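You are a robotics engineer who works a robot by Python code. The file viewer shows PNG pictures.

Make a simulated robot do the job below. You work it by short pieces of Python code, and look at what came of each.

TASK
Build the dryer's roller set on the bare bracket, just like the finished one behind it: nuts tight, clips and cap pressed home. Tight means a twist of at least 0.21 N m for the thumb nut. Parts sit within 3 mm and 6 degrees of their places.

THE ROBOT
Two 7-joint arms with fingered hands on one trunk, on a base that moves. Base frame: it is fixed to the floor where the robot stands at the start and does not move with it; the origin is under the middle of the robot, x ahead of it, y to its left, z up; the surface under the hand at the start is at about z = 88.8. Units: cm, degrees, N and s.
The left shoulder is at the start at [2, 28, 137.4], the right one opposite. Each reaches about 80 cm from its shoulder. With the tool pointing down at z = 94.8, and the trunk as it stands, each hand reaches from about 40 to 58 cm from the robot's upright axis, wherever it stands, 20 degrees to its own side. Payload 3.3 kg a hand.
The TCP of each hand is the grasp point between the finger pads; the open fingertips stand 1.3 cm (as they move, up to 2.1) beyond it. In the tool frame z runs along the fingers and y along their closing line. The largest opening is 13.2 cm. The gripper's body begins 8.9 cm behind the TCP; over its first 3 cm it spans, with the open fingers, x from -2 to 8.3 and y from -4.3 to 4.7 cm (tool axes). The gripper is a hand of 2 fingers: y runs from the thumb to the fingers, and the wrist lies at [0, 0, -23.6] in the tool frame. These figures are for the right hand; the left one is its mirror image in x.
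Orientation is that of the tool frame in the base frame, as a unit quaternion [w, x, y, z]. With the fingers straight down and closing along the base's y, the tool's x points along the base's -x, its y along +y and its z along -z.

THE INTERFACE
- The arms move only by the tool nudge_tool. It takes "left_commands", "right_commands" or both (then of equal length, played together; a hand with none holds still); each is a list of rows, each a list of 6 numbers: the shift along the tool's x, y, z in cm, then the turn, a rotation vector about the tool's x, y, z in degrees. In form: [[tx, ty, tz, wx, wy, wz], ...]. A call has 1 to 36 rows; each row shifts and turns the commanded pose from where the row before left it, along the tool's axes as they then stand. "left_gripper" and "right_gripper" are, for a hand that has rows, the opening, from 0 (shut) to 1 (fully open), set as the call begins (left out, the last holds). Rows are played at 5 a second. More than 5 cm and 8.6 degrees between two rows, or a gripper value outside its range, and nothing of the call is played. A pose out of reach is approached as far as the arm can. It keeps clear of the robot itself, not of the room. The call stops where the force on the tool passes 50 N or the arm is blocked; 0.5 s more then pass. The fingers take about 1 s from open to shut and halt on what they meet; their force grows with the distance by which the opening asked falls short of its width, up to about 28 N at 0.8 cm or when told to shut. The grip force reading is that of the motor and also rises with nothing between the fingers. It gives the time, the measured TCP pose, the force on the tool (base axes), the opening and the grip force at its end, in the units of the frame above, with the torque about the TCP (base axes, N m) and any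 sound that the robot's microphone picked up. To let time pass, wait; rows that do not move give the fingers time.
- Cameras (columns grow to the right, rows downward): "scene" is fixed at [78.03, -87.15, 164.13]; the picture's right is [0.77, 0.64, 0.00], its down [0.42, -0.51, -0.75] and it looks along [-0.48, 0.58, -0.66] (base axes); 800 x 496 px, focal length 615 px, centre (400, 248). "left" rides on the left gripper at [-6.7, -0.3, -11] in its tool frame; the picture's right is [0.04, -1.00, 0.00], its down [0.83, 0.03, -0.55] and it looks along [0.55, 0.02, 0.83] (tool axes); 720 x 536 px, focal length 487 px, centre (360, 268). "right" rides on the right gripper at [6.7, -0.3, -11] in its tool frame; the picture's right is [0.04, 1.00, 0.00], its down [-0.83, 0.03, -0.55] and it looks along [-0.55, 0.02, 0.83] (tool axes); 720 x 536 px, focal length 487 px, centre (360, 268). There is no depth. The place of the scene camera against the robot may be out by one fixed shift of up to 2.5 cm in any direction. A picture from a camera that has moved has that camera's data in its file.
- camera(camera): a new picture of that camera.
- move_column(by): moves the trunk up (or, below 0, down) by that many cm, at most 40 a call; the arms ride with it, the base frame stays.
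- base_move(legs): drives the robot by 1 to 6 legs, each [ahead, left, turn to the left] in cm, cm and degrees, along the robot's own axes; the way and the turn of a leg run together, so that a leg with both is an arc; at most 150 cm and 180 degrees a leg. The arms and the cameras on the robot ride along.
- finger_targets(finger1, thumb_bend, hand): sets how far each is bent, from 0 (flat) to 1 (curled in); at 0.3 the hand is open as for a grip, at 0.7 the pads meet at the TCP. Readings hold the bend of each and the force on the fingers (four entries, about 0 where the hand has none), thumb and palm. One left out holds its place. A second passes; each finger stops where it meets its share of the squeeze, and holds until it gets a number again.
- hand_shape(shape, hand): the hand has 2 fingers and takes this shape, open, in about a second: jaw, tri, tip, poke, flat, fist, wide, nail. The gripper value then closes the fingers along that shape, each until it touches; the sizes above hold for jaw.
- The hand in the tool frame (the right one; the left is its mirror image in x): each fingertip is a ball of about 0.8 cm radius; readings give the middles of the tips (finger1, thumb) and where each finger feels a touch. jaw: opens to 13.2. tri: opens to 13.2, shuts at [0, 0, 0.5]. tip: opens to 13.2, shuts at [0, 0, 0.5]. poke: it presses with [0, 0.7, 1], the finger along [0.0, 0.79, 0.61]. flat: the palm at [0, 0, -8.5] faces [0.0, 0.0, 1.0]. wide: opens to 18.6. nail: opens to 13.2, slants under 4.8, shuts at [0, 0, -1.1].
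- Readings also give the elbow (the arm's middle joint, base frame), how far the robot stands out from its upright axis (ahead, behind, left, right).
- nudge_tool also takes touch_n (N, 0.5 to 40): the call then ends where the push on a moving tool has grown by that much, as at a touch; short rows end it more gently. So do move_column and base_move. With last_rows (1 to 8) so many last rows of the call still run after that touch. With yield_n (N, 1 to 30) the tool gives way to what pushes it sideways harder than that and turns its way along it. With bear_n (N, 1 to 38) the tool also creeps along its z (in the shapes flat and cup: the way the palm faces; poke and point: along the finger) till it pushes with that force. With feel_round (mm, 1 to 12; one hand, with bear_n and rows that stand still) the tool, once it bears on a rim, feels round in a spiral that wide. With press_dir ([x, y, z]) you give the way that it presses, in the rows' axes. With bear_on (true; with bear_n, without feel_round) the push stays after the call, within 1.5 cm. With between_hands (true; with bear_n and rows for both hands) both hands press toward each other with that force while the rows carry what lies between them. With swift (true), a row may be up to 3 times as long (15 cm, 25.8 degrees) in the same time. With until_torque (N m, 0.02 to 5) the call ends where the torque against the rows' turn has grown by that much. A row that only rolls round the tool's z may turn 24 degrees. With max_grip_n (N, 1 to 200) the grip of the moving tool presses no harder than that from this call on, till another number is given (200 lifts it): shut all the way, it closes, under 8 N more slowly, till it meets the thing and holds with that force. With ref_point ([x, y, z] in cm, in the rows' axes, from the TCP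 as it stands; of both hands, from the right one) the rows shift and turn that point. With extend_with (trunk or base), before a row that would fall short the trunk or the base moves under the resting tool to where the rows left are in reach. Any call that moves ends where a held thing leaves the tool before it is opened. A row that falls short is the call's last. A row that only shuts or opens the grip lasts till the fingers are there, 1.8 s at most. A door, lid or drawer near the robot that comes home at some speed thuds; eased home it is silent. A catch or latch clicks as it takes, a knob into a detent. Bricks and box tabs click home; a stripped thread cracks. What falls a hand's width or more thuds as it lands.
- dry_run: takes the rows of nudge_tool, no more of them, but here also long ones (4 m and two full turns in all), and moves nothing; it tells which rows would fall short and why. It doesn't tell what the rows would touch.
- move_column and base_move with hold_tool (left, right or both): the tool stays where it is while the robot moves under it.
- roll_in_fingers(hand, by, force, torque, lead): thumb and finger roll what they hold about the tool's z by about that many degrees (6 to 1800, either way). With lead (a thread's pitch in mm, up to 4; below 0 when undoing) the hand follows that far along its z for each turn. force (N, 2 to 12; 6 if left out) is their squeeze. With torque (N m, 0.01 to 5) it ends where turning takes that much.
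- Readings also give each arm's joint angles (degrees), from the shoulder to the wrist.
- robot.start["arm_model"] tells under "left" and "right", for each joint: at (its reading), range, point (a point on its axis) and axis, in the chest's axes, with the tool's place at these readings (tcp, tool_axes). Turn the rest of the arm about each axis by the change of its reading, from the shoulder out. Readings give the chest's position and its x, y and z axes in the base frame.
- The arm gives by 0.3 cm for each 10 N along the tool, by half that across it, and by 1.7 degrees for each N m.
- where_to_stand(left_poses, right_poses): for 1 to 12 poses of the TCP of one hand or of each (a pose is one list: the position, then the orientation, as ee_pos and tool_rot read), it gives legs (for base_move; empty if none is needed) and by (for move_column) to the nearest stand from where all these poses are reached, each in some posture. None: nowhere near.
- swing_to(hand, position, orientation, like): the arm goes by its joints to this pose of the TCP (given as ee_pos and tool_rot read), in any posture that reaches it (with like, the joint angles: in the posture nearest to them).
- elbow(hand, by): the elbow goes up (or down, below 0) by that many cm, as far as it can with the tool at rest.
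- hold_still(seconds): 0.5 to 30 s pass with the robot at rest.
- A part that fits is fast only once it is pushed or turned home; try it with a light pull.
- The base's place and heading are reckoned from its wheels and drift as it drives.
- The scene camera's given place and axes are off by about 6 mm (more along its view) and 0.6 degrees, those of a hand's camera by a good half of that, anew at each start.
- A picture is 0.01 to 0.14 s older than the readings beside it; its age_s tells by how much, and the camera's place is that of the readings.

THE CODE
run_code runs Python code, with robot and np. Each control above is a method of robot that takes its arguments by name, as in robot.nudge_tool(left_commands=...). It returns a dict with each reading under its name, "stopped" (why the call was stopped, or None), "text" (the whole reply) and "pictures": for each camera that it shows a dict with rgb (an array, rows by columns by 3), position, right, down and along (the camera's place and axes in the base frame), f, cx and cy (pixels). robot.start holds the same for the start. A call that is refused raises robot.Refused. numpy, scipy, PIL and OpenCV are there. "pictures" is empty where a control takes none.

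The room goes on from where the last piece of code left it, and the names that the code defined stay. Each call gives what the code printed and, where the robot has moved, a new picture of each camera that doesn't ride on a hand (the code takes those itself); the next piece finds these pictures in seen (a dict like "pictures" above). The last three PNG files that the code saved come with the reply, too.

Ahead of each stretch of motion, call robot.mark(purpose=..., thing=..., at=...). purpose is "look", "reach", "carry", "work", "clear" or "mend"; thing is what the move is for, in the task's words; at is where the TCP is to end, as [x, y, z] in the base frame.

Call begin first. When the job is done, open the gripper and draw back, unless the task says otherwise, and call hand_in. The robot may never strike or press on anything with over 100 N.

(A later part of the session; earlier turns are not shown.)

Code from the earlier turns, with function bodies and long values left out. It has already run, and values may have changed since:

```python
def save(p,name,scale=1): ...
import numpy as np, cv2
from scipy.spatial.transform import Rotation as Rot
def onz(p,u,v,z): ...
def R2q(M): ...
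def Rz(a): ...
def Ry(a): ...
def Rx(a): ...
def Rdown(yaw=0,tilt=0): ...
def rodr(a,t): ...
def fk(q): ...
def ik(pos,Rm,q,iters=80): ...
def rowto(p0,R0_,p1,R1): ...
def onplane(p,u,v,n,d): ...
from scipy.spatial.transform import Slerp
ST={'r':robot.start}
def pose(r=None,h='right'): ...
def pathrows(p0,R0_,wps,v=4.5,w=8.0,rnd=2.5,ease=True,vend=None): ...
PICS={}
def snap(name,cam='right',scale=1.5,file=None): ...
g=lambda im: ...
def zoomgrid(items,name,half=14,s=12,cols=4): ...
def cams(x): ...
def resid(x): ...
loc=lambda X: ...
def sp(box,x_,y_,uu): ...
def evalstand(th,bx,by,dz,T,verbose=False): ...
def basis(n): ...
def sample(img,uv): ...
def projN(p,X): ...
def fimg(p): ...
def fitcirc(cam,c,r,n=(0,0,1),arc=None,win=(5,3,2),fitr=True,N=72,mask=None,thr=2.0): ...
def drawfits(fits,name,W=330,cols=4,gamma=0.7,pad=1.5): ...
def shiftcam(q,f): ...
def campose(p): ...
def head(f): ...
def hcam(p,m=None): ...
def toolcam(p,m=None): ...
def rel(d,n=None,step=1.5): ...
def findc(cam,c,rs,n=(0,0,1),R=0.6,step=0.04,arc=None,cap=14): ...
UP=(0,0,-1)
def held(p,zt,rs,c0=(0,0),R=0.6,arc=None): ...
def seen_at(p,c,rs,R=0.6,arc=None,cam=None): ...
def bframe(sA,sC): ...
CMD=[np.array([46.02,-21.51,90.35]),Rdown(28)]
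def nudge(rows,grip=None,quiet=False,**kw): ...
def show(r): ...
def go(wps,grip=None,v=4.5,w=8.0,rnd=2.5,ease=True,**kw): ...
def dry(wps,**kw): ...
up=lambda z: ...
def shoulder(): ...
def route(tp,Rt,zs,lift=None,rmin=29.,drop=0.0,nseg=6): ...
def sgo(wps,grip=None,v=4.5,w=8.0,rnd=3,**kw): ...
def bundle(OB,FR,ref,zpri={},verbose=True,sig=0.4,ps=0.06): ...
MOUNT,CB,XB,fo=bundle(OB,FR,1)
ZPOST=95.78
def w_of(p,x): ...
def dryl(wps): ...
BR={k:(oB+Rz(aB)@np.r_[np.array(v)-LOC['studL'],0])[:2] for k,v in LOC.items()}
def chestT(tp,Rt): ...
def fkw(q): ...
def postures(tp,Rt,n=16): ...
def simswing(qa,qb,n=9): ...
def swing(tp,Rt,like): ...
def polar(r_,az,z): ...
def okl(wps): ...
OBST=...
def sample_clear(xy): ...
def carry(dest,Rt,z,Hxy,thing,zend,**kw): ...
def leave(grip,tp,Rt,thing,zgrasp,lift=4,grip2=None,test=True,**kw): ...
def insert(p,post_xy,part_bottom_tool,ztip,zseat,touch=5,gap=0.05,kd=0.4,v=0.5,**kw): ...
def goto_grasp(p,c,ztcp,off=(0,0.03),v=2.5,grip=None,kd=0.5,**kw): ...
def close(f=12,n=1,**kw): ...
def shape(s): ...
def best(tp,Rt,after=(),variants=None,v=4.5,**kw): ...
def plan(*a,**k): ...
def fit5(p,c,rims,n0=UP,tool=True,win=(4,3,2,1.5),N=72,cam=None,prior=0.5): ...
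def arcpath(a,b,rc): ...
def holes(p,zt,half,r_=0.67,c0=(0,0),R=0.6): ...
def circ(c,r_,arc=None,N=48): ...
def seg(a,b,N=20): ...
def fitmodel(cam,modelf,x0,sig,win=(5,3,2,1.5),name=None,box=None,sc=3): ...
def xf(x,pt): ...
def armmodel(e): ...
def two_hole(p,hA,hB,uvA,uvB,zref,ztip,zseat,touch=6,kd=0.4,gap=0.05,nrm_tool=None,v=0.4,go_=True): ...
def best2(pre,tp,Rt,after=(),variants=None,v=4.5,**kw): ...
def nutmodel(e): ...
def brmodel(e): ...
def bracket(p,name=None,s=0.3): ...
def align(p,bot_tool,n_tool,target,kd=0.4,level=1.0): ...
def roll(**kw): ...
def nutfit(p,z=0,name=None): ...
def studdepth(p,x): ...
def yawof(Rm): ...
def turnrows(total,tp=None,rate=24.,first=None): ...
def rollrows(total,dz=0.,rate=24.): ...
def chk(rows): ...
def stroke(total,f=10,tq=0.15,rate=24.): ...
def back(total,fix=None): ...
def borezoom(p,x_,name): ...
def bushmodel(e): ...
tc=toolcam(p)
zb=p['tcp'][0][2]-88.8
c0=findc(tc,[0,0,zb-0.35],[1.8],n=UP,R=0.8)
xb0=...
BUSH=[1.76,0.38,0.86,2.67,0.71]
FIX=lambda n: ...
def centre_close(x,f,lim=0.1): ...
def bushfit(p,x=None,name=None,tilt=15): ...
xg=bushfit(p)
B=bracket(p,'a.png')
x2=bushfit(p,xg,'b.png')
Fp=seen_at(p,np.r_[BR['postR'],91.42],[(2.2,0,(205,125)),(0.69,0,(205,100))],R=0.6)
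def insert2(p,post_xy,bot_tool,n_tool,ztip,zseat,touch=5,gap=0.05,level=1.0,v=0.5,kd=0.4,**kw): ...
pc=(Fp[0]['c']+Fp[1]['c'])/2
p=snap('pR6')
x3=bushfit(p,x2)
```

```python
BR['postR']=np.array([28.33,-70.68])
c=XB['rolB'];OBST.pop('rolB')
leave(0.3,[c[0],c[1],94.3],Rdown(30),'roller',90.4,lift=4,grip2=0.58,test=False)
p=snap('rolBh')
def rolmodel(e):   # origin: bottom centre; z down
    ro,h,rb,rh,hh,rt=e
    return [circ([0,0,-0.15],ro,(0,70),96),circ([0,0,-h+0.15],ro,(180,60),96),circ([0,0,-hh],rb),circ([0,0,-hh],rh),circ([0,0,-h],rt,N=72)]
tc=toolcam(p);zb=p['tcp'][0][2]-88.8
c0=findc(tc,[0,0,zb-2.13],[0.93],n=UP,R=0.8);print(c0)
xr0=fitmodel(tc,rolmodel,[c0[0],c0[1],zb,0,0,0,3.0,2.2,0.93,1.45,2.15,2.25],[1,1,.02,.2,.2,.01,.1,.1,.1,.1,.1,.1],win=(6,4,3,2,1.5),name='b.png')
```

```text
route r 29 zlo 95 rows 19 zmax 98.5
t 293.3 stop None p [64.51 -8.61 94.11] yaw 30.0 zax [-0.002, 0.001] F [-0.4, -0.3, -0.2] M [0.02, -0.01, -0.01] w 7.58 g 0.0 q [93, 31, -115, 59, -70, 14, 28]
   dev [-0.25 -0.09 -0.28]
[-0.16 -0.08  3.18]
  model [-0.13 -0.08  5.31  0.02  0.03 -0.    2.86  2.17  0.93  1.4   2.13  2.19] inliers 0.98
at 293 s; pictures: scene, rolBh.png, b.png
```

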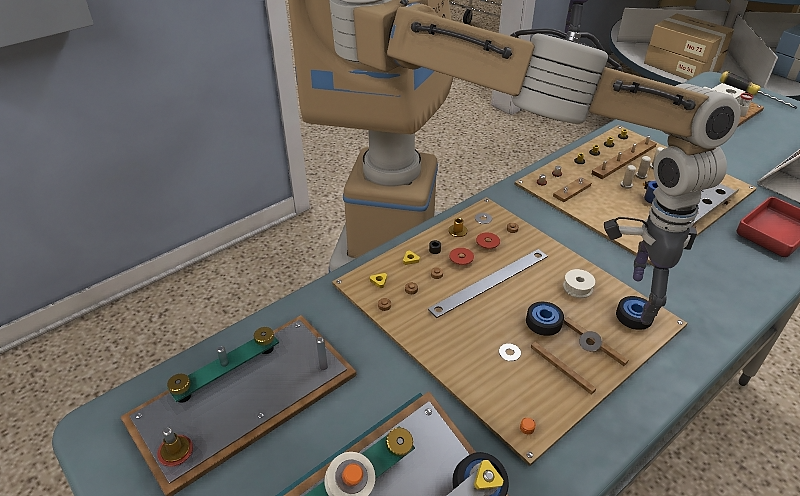

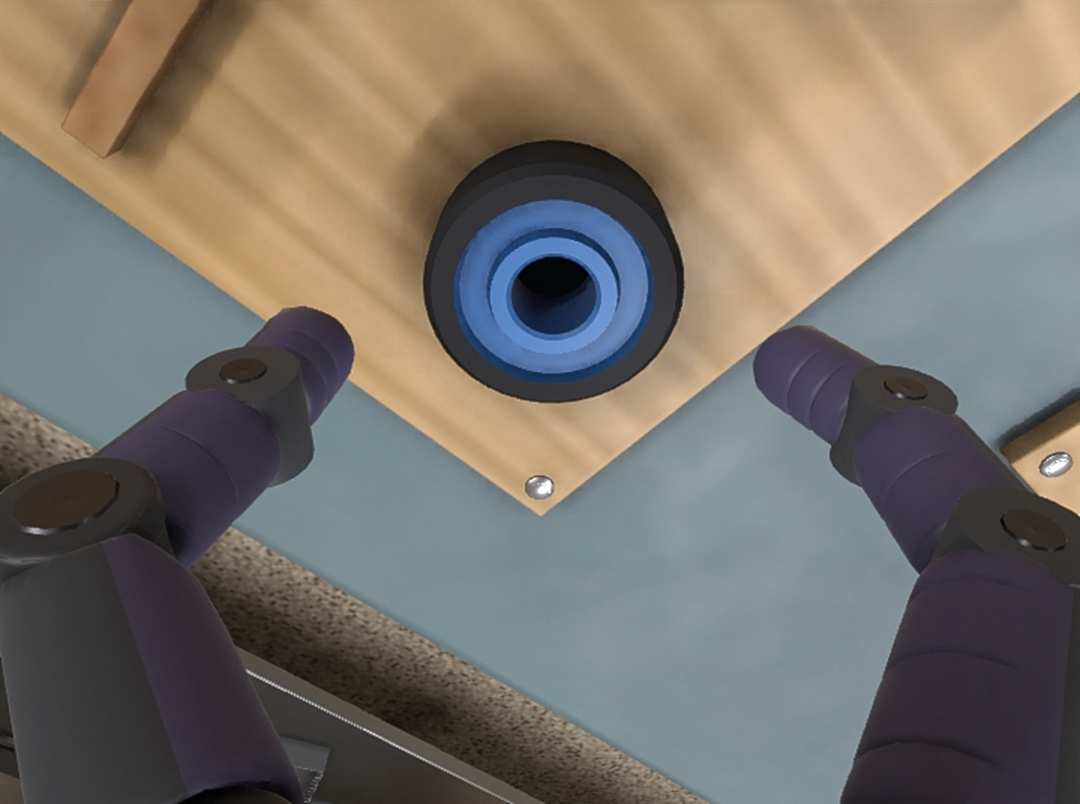

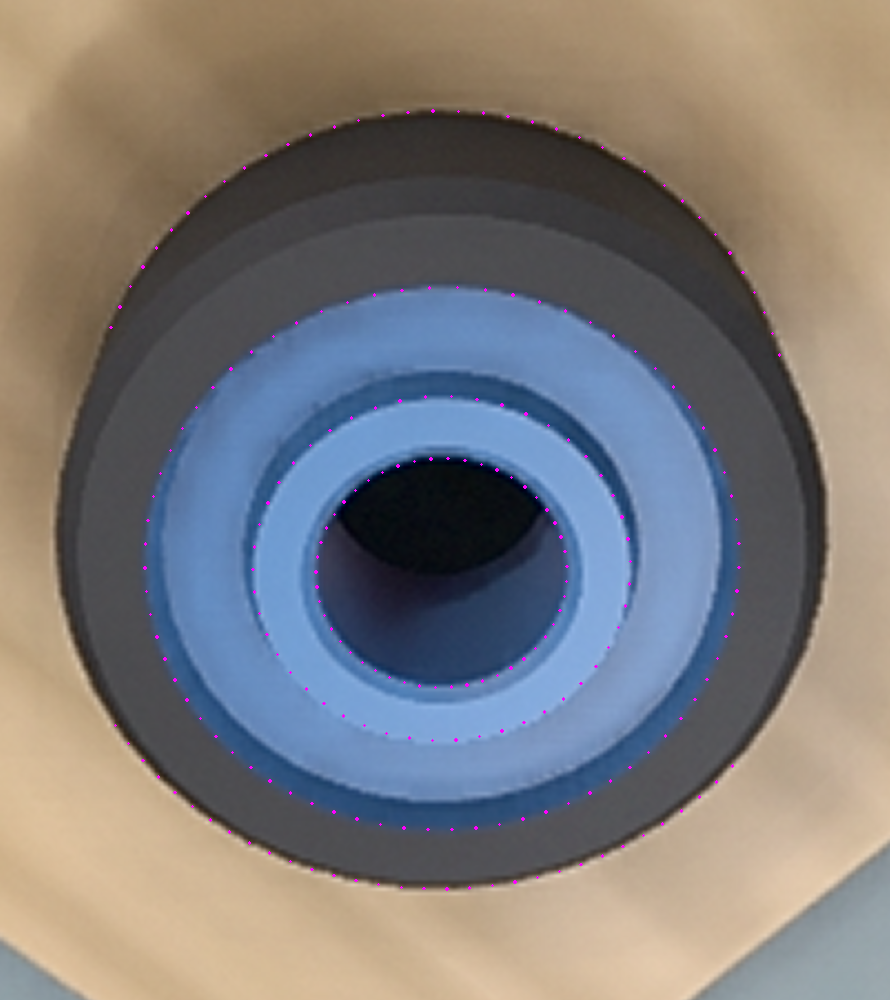

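```python
ROL=list(xr0[6:])
def rolfit(p,x=None,name=None,tilt=15):
    tc=toolcam(p)
    if x is None:
        zb=p['tcp'][0][2]-88.8;c0=findc(tc,[0,0,zb],[(0.93,2.13,None),(1.4,2.13,None),(2.19,2.17,None)],n=UP,R=0.6);x=[*c0,0,0,0]
    return fitmodel(tc,rolmodel,[*x[:6],*ROL],[1,1,.2,tilt,tilt,.01]+FIX(6),win=(5,3,2,1.5),name=name)
goto_grasp(p,w_of(p,xr0[:3]),90.5,off=(0,0.0))
p=snap('g0',scale=0);xg=rolfit(p,tilt=1)
centre_close(xg*[1,0,1,1,1,1,1,1,1,1,1,1],15,lim=0.15)
p=snap('g',scale=0);xg=rolfit(p)
carry(BR['postR'],Rdown(5),ZPOST+xg[2]+1.0,xg[:3],'roller',93.6,hb=1.9,rp=3,lift=3,skip=('postR',))
p=snap('pR7');x2=rolfit(p,xg,'b.png');print(w_of(p,x2[:3]))
```

```text
grasp correction [ 0.05 -0.03 -3.82]
t 294.3 stop None p [64.73 -8.59 90.61] yaw 30.0 zax [-0.002, 0.001] F [0.5, 0.3, 0.4] M [0.03, 0.02, 0.02] w 7.58 g 0.0 q [87, 28, -117, 52, -65, 15, 26]
   dev [-0.02 -0.01  0.11]
  model [ 0.13 -0.01  1.72  0.13  0.03 -0.    2.86  2.17  0.93  1.4   2.13  2.19] inliers 0.94
t 295.9 stop None p [64.76 -8.61 90.6 ] yaw 30.0 zax [-0.002, 0.001] F [-0.6, 0.7, -0.3] M [-0.02, -0.01, 0.0] w 5.15 g 15.1 q [87, 28, -117, 52, -65, 14, 26]
   dev [ 0.02 -0.03  0.07]
   tips [[0.03, 3.51, 0.43], [-0.08, -3.29, 0.37]] [13.2, 0.1, 0.0, 0.1, 13.4, 0.0]
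  model [ 0.14  0.02  1.69  0.01 -0.21 -0.    2.86  2.17  0.93  1.4   2.13  2.19] inliers 0.92
route r 29 zlo 95 rows 19 zmax 98.5
t 300.6 stop stopped in row 19 (right hand): the held thing left the tool; the commanded pose is now the measured one p [ 28.22 -70.54  98.73] yaw 4.8 zax [-0.0, 0.006] F [-0.5, 0.8, 0.1] M [0.01, -0.03, 0.02] w 1.45 g 15.1 q [71, 123, -115, 54, -60, 32, -39]
   >> stopped in row 19 (right hand): the held thing left the tool; the commanded pose is now the measured one
   dev [-0.25  0.14  0.26]
  model [ 0.25 -0.11  1.72  2.    0.47  0.    2.86  2.17  0.93  1.4   2.13  2.19] inliers 0.19
[ 27.98 -70.66  97.01]
at 301 s; pictures: scene, pR7.png, b.png
```

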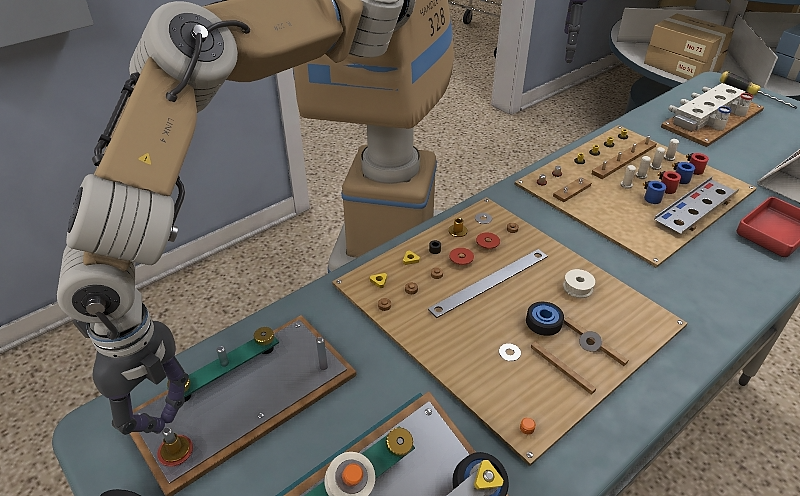

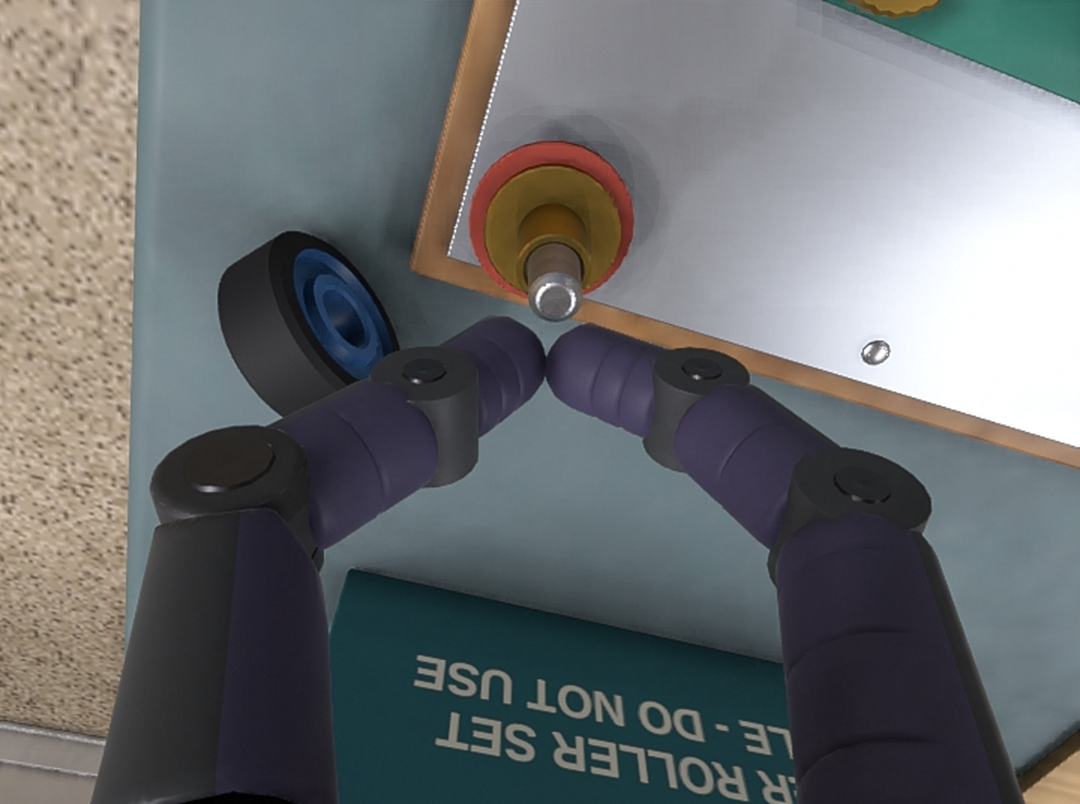

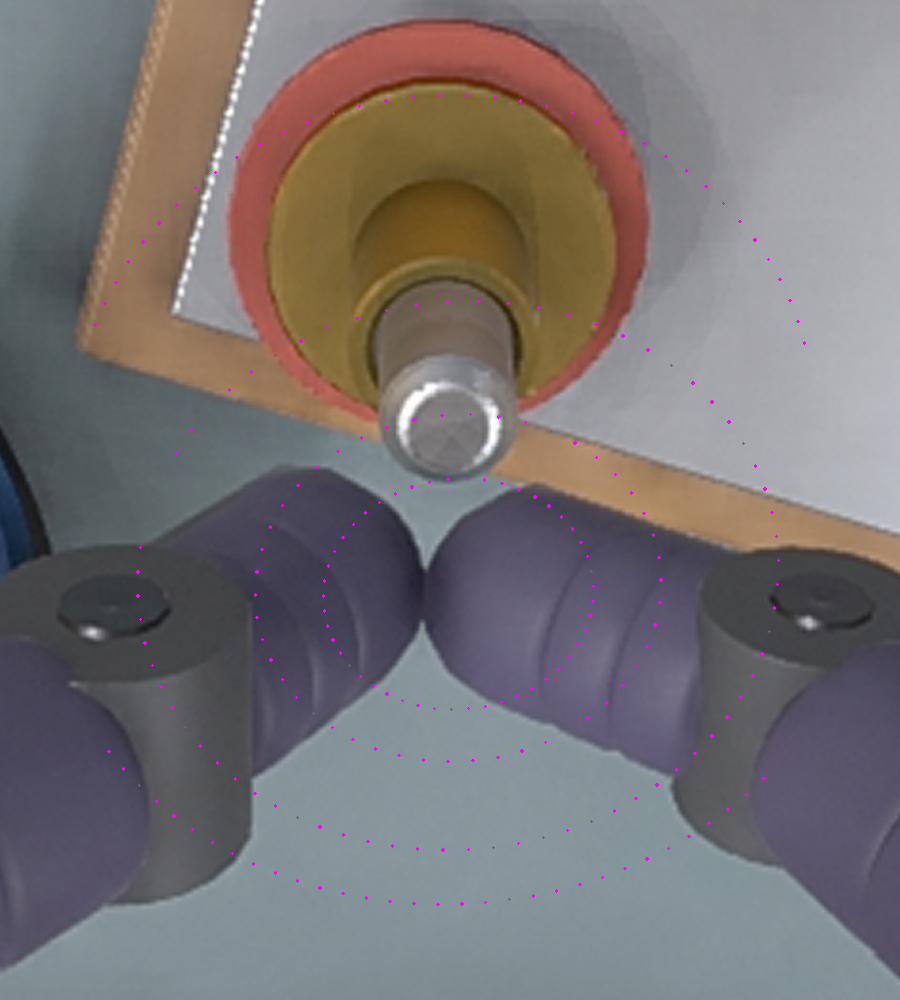

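```python
print(ST['r']['text'][-900:])
p=snap('drop1');s_=robot.camera(camera='scene')['pictures']['scene'];save(s_,'s.png',1.5)
```

```text
left_elbow: [10.91, 47.57, 143.37]
right_ee_pos: [28.22, -70.54, 98.73]
right_tool_rot: [0.0, -0.042, 0.999, 0.003]
right_force: [-0.5, 0.8, 0.1]
right_wrist_torque: [0.01, -0.03, 0.02]
right_width: 1.45
right_grasp_force: 15.1
right_shape: tip
right_bend: [0.73, 0.67]
right_finger forces: [0.0, 0.0, 0.1, 0.0, 0.0, 0.0]
right_fingertips: [[0.03, 0.43, 0.09], [-0.01, -0.83, 0.04]]
right_joint angles: [70.6, 123.0, -115.1, 54.4, -59.8, 32.4, -39.0]
right_elbow: [20.11, -51.57, 135.48]
right joints allow a turn about the tool's z of: [230.0, -200.0]
trunk travel left (down, up): [-60.1, 16.0]
robot x, y, heading: [4.59, 1.08, 27.9]
stands out: [43.7, 29.9, 43.5, 80.1]
chest position: [5.15, 1.2, 131.98]
chest axes: [[0.8826, 0.47, -0.0064], [-0.47, 0.8827, 0.0015], [0.0064, 0.0017, 1.0]]
stopped in row 19 (right hand): the held thing left the tool; the commanded pose is now the measured one
at 302 s; pictures: drop1.png, s.png
```

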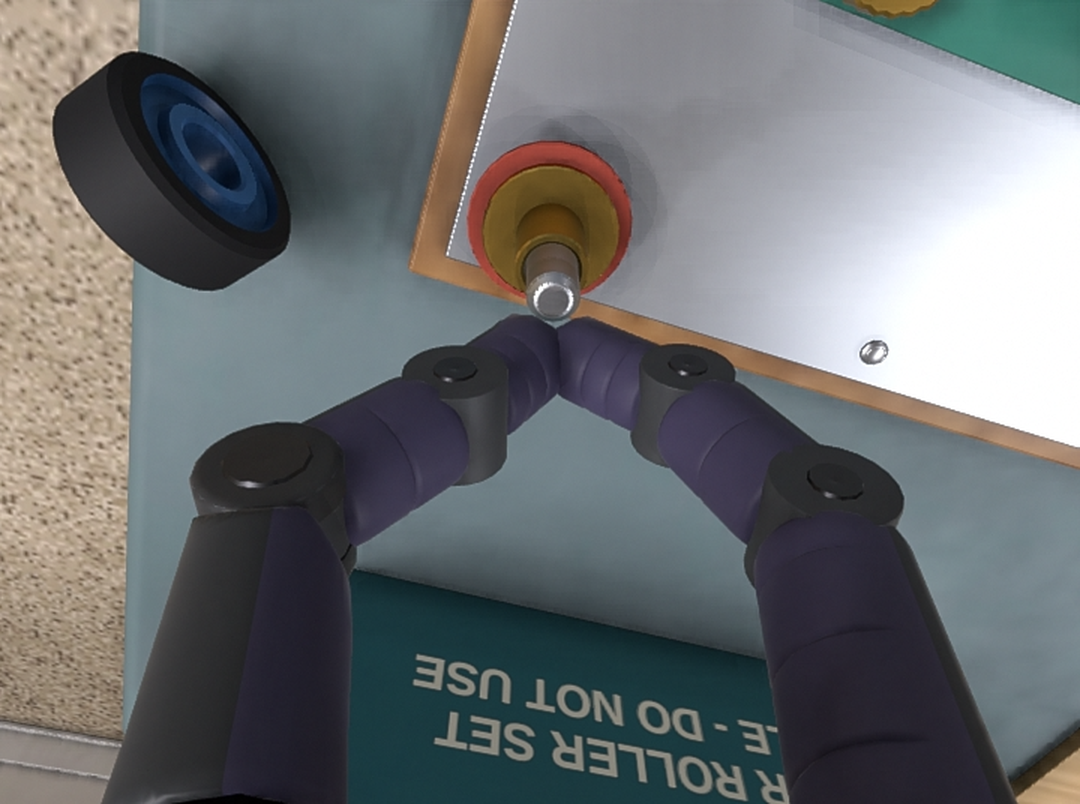

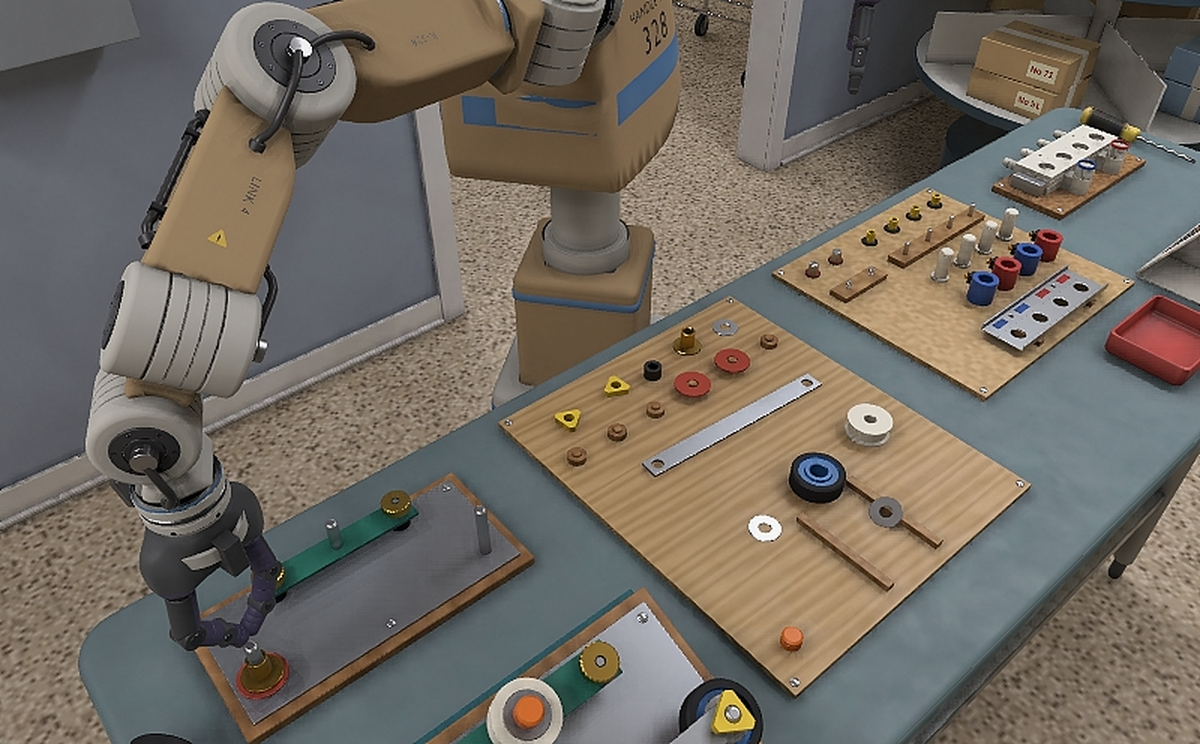

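```python
p=snap('drop2',scale=1.0)
```

```text
at 302 s; pictures: drop2.png
```

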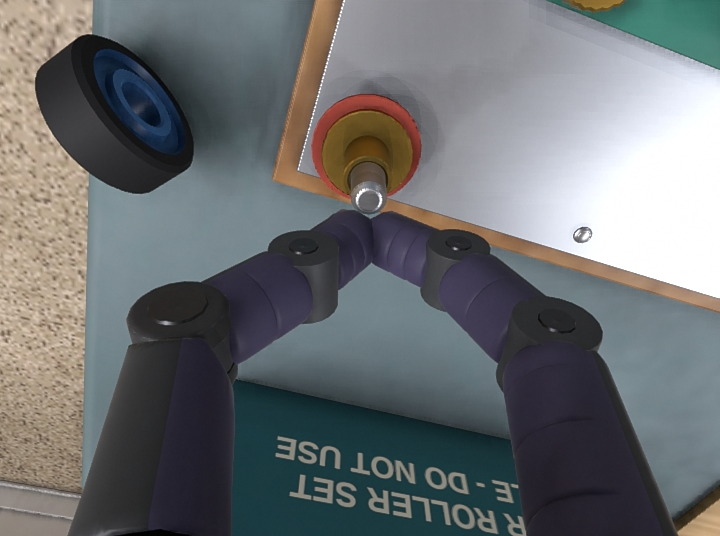

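```python
print([(round(float(np.linalg.norm(w_[0][:2]-BR['postR'])),1),round(float(w_[0][2]-1.69),2)) for w_ in ST['W'][-4:]],'post tip',ZPOST)
p=PICS['drop2'];cam=hcam(p)
def rolside(e):  # origin: centre; visible face at z=+1.085
    h=1.085
    return [circ([0,0,h-.03],0.93),circ([0,0,h-.03],1.4),circ([0,0,h],2.19,N=72),circ([0,0,h-.15],2.86,(0,75),96),circ([0,0,-h+.15],2.86,(180,75),96)]
def Raxis(az):  # object z along the horizontal direction az, object x down
    zz=np.array([np.cos(np.radians(az)),np.sin(np.radians(az)),0]);xx=np.array([0,0,-1.]);return np.stack([xx,np.cross(zz,xx),zz],1)
fc=onz(cam,140.5,106,90.9);print(fc)
for az in(120,130):
    Rm=Raxis(az);c0=fc-Rm[:,2]*1.085
    xs=fitmodel(cam,rolside,[*c0,*np.degrees(Rot.from_matrix(Rm).as_rotvec())],[1,1,.5,15,15,15],win=(10,8,6,4,3,2,1.5),name='a.png')
    print(Rot.from_rotvec(np.radians(xs[3:6])).as_matrix()[:,2])
B=bracket(p);print(B['postR'])
Fp=seen_at(p,np.r_[BR['postR'],91.42],[(2.2,0,(185,125))],R=0.6);print(Fp[0]['c'],Fp[0]['r'])
print('edge',[onz(cam,u,v,88.0) for u,v in((93,10),(88,230),(83,480))])
```

```text
[(13.6, 93.31), (9.1, 93.64), (4.6, 95.21), (0.1, 96.78)] post tip 95.78
[ 27.74 -79.58  90.9 ]
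  model [ 28.22 -80.25  91.03 -95.27  46.58  95.35] inliers 0.79
[-0.6   0.8   0.01]
  model [ 28.22 -80.25  91.03 -95.57  44.43  93.76] inliers 0.80
[-0.6   0.8   0.01]
  model [ 22.05 -57.74  89.7   -0.    -0.02 -11.11  -1.93  10.99  13.9   -0.96  12.98   9.93] inliers 0.33
[ 28.29 -70.71  89.7 ]
[ 28.23 -70.65  91.42] 2.1855739692354
edge [array([ 25.01, -82.19,  88.  ]), array([ 35.52, -84.27,  88.  ]), array([ 58.28, -88.71,  88.  ])]
at 302 s; pictures: a.png
```

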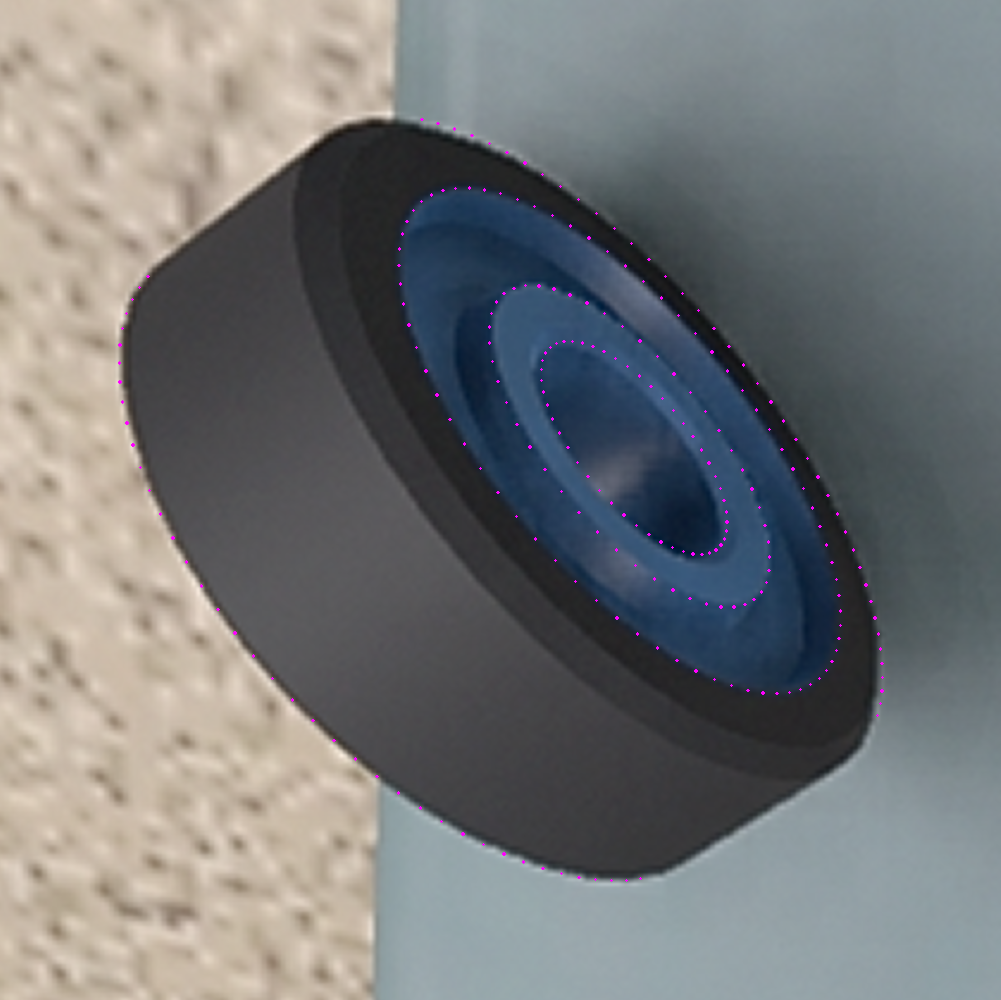

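```python
def _plan(tp,Rt,hb=1.4,rp=2.5,lift=4.,zlo=95.,rc=31.,drop=0.,skip=(),margin=1.3,sr=(0,1)):
    sh=shoulder()[:2];p0=CMD[0];tp=np.array(tp,float)
    xy=sh+arcpath(p0[:2]-sh,tp[:2]-sh,rc);dl=np.r_[0,np.cumsum(np.linalg.norm(np.diff(xy,axis=0),axis=1))]
    z0=p0[2]+lift;z1=tp[2]+drop
    zr=np.minimum(zlo,np.minimum(z0+0.7*dl,z1+0.5*(dl[-1]-dl)))
    for k,(x_,y_,ro,zt) in OBST.items():
        near=np.hypot(xy[:,0]-x_,xy[:,1]-y_)<ro+max(rp,4.0)+(2.5 if k in skip else 1.5)
        zr[near]=np.maximum(zr[near],min(zt+hb+margin,z1+0.3) if k in skip else zt+hb+margin)
    zr[0]=max(zr[0],z0);zr[-1]=max(zr[-1],z1)
    z=np.max(zr[None,:]-0.35*np.abs(dl[:,None]-dl[None,:]),axis=1)
    if min(sample_clear(q) for q in xy)<7.5: print('  near sample',rc);return None
    sl=Slerp([0,1],Rot.from_matrix(np.array([CMD[1],Rt])))
    n=max(1,int(round(dl[-1]/4.5)));W=[]
    for d in np.linspace(0,dl[-1],n+1):
        ss=np.clip((d/max(dl[-1],1e-6)-sr[0])/(sr[1]-sr[0]),0,1)
        W.append((np.array([np.interp(d,dl,xy[:,0]),np.interp(d,dl,xy[:,1]),np.interp(d,dl,z)]),sl(ss).as_matrix()))
    if W[0][0][2]-p0[2]<0.05: W=W[1:]
    if W[-1][0][2]-tp[2]>0.05: W.append((tp,Rt))
    else: W[-1]=(tp,Rt)
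    return W
rc_=np.array([28.22,-80.25,91.0])
for th in(30,35):
  Rg=Rdown(-53.1,th);g=rc_-0.45*Rg[:,2];pg=g-6.5*Rg[:,2]
  pick=[([27,-75,100.3],Rdown(-30,th*0.7)),(pg,Rg),(g,Rg),(g+[-1,2,8],Rg),([28.3,-71,101.5],Rg)]
  print(th,'pick',okl(pick))
  for yw in(50,70,90):
    Rp=Rdown(yw,th-90);e=np.r_[BR['postR'],0]
    pl_=[([29,-68,101.5],Rdown((-53+yw)/2,(th+th-90)/2)),(e+[0,0,101],Rp),(e+[0,0,98],Rp),(e+[0,0,93],Rp),(e+[0,0,99],Rp)]
    print('  ',yw,okl(pick+pl_),'| return',okl(pick+pl_+[([38,-50,99],Rdown(yw,-20)),([47,-32,95],Rdown(50)),([54,-8,91],Rdown(50))]),postures(e+[0,0,93],Rp,6)[:2])
```

```text
30 pick ok
   50 ok | return  row 13 (row 13: joint 1, 2 at its end (1 is at the shoulder); short by 6.3 cm and [(25, array([ 33.,  30., 104.,  66.,  59.,   4.,  70.]), array([ 38., -32., 112.])), (11, array([ 29.,  80., -98.,  59., -73., -13., -33.]), array([ 36., -46., 125.]))]
   70 ok | return  row 13 (row 13: joint 1, 2 at its end (1 is at the shoulder); short by 6.4 cm and [(31, array([ 16.,  12.,  93.,  88.,  53., -24.,  70.]), array([ 30., -27., 105.])), (19, array([ -2.,  88., -73.,  85., -65., -35., -28.]), array([ 34., -48., 128.]))]
   90 ok | return  row 13 (row 13: joint 1, 2 at its end (1 is at the shoulder); short by 6.3 cm and [(38, array([-10.,  91., -80.,  99., -46., -56., -34.]), array([ 33., -48., 130.])), (22, array([ -5.,  -1.,  89., 100.,  30., -41.,  89.]), array([ 19., -26., 103.]))]
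35 pick ok
   50 ok | return  row 13 (row 13: joint 1, 2 at its end (1 is at the shoulder); short by 6.4 cm and [(25, array([ 35.,  32., 105.,  69.,  59.,  -1.,  65.]), array([ 39., -32., 113.]))]
   70 ok | return  row 13 (row 13: joint 1, 2 at its end (1 is at the shoulder); short by 6.4 cm and [(29, array([ 17.,  15.,  95.,  89.,  55., -30.,  64.]), array([ 31., -28., 106.])), (28, array([ -1.,  93., -77.,  89., -56., -31., -31.]), array([ 34., -48., 131.]))]
   90 ok | return  row 13 (row 13: joint 1, 2 at its end (1 is at the shoulder); short by 6.3 cm and [(43, array([-14.,  95., -82., 101., -33., -51., -42.]), array([ 34., -48., 132.])), (25, array([ -4.,   2.,  90., 102.,  30., -49.,  87.]), array([ 19., -27., 103.]))]
at 302 s; pictures: scene
```

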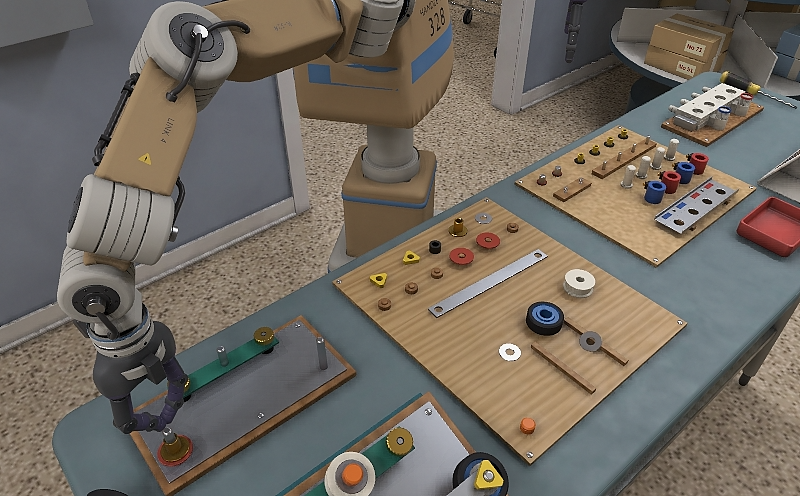

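```python
TH=32;Rg=Rdown(-53.1,TH);g=rc_-0.45*Rg[:,2];pg=g-6.0*Rg[:,2]
robot.mark(purpose='mend',thing='roller',at=[float(a) for a in g])
sgo([([27.8,-72,100.5],Rdown(-10,8)),([26.6,-76,100],Rdown(-42,26)),(pg,Rg)],grip=0.62,v=2.5,w=7)
print(ST['r']['right_fingertips'])
p=snap('rec1');cam=hcam(p)
def rolside2(e):
    h=1.085
    return [circ([0,0,h-.03],0.93),circ([0,0,h-.03],1.4),circ([0,0,h],2.19,N=72),circ([0,0,h-.15],2.86,(0,75),96),circ([0,0,-h+.15],2.86,(180,60),96)]
xs2=fitmodel(cam,rolside2,[*xs[:3],*np.degrees(Rot.from_matrix(Raxis(126.9)).as_rotvec())],[1,1,.3,5,5,5],win=(10,8,6,4,3,2,1.5),name='a.png');print(Rot.from_rotvec(np.radians(xs2[3:6])).as_matrix()[:,2],p['Rt'].T@(xs2[:3]-p['tcp'][0]))
```

```text
t 304.5 stop None p [ 26.14 -77.47  96.54] yaw -53.2 zax [0.316, -0.425] F [0.4, 0.8, 0.9] M [0.01, 0.01, 0.01] w 7.92 g 0.0 q [84, 147, -124, 76, -23, 5, 19]
   dev [-0.03  0.05  0.07]
[[0.0, 4.72, 0.49], [-0.05, -4.86, 0.46]]
  model [ 28.11 -80.5   91.03 -95.8   47.79  95.38] inliers 0.91
[-0.6  0.8 -0. ] [-0.13 -0.23  6.58]
at 305 s; pictures: scene, rec1.png, a.png
```

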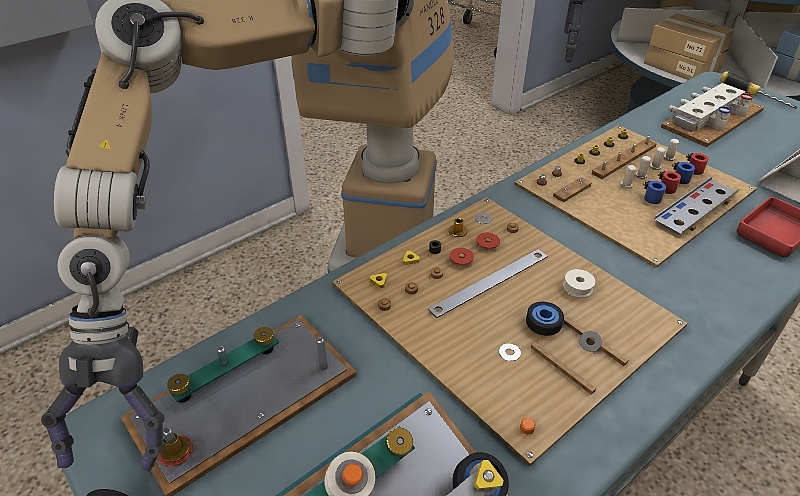

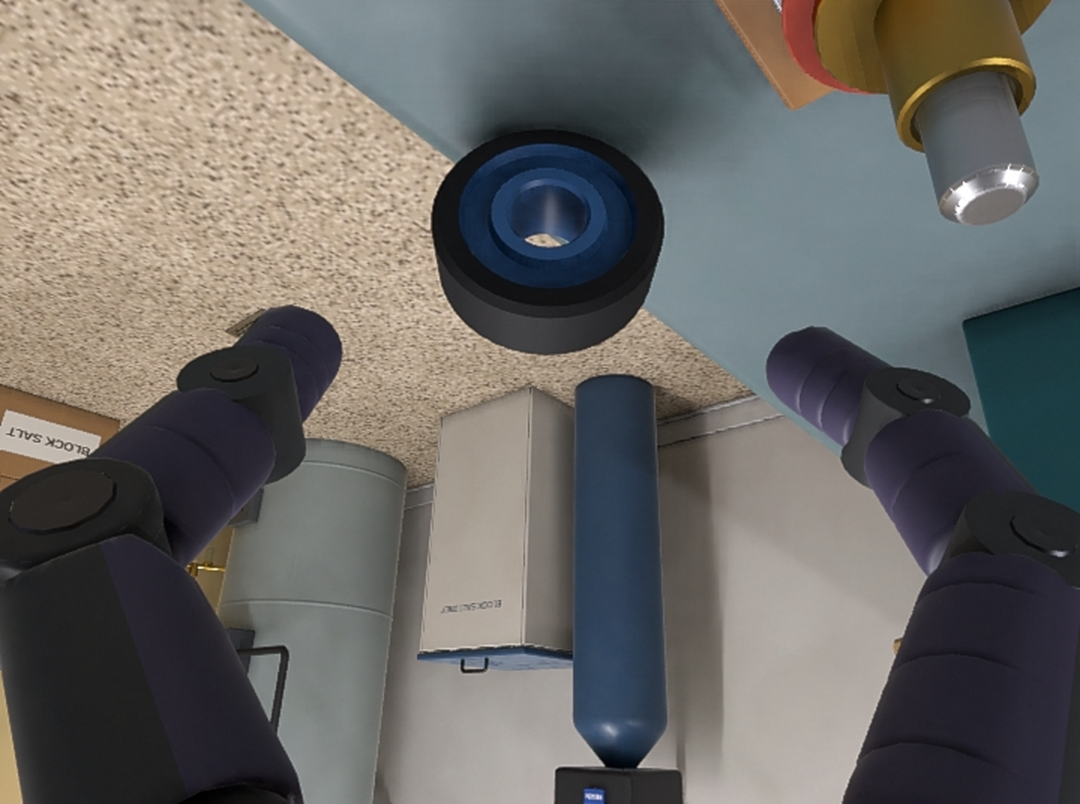

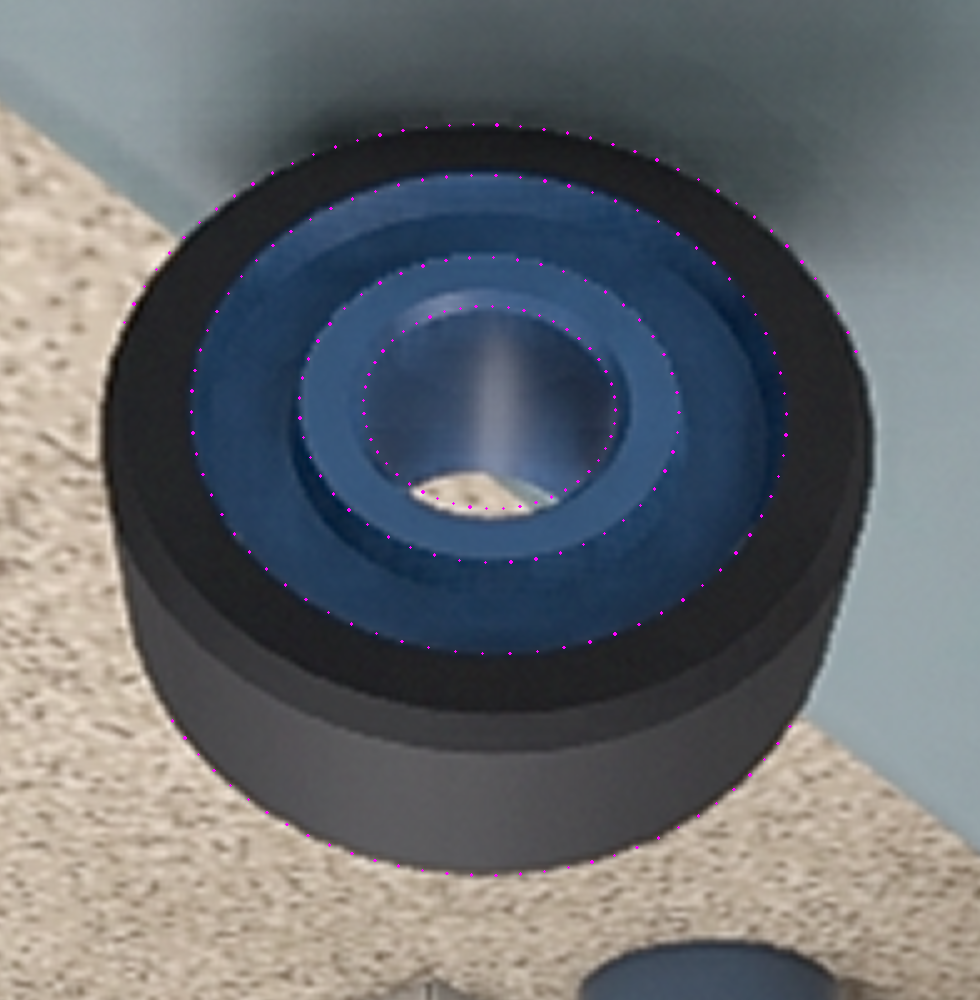

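```python
import inspect
print(pose(), CMD, OBST)
```

```text
(array([ 26.14, -77.47,  96.54]), array([[-0.51,  0.8 ,  0.32],
       [ 0.68,  0.6 , -0.42],
       [-0.53, -0.  , -0.85]])) [array([ 26.16, -77.51,  96.49]), array([[-0.51,  0.8 ,  0.32],
       [ 0.68,  0.6 , -0.42],
       [-0.53, -0.  , -0.85]])] {'postL': [np.float64(32.915288004636935), np.float64(-48.14865870859335), 0.6, 95.78], 'postR': [np.float64(28.38), np.float64(-70.72), 2.2, 95.78], 'studL': [np.float64(23.52), np.float64(-51.1), 1.5, 93.1], 'studR': [np.float64(20.85), np.float64(-64.38), 1.5, 93.1], 'bushA': [29.4, -8, 1.8, 91.6], 'rolA': [53.8, -19, 3, 91.2], 'pulley': [54.4, -8, 2.5, 90.9], 'pin': [np.float64(22.185000000000002), np.float64(-57.739999999999995), 0.6, 94.95]}
at 305 s; pictures: none, as the robot has not moved
```

```python
p=snap('rec2')
```

```text
at 305 s; pictures: rec2.png
```

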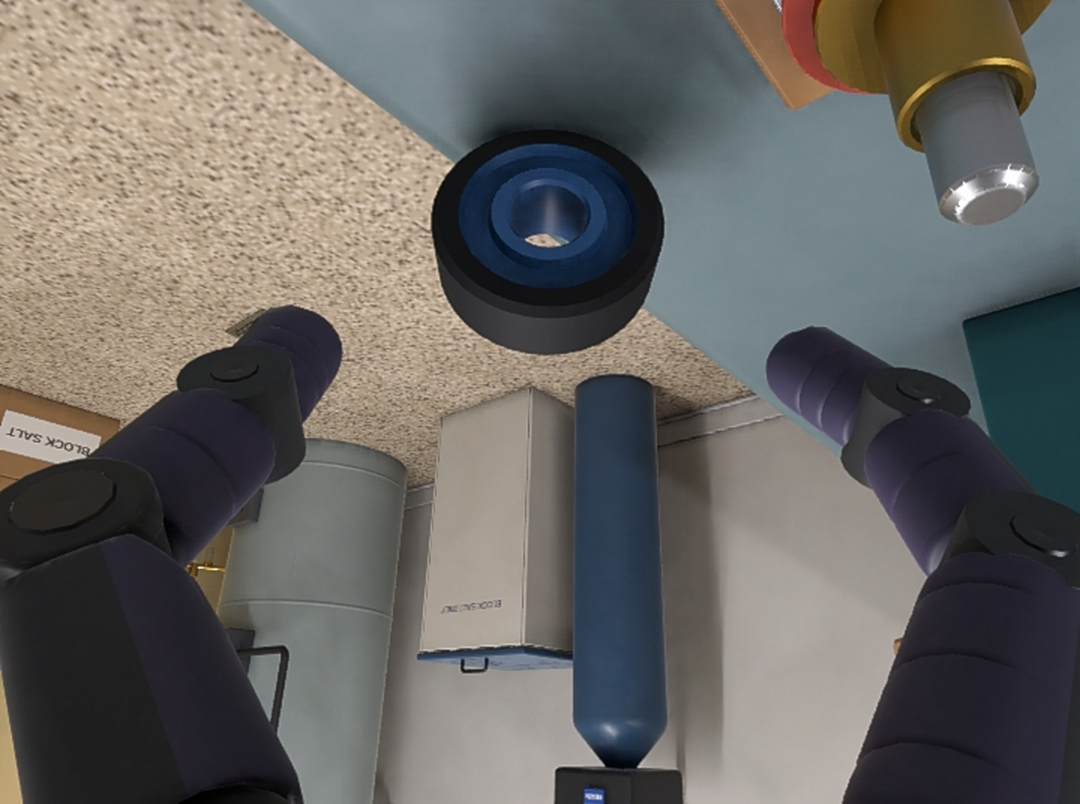

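```python
p=PICS['rec2']
xs3=fitmodel(hcam(p),rolside2,xs2,[1,1,1,10,10,10],name='f.png')
Rt=p['Rt'];ct=Rt.T@(xs3[:3]-p['tcp'][0]);ax=Rt.T@Rot.from_rotvec(np.radians(xs3[3:6])).apply([0,0,1]);print(ct,ax)
d=ct-np.array([0,-0.05,0.45]);g=CMD[0]+Rt@d
robot.mark(purpose='mend',thing='roller',at=[float(a) for a in g])
r=sgo([(g,None)],v=1.6,touch_n=3)
p=snap('rec3')
xs4=fitmodel(hcam(p),rolside2,xs3,[1,1,1,10,10,10],win=(8,5,3,2,1.5),name='f.png')
Rt=p['Rt'];ct=Rt.T@(xs4[:3]-p['tcp'][0]);ax=Rt.T@Rot.from_rotvec(np.radians(xs4[3:6])).apply([0,0,1]);print(ct,ax,r['right_fingertips'])
```

```text
model [ 28.11 -80.49  91.03 -95.84  47.79  95.39] inliers 0.92
[-0.13 -0.23  6.58] [ 0.85 -0.   -0.53]
t 307.9 stop None p [ 28.12 -80.25  91.25] yaw -53.3 zax [0.314, -0.424] F [0.4, 0.8, -0.3] M [0.03, 0.0, 0.01] w 7.92 g 0.1 q [97, 137, -134, 56, -21, 10, 15]
   dev [ 0.09  0.06 -0.11]
  model [ 28.07 -80.42  90.91 -96.11  48.27  95.21] inliers 0.85
[ 0.09 -0.14  0.34] [ 0.85 -0.   -0.52] [[0.0, 4.72, 0.49], [-0.05, -4.86, 0.46]]
at 308 s; pictures: scene, rec3.png, f.png
```

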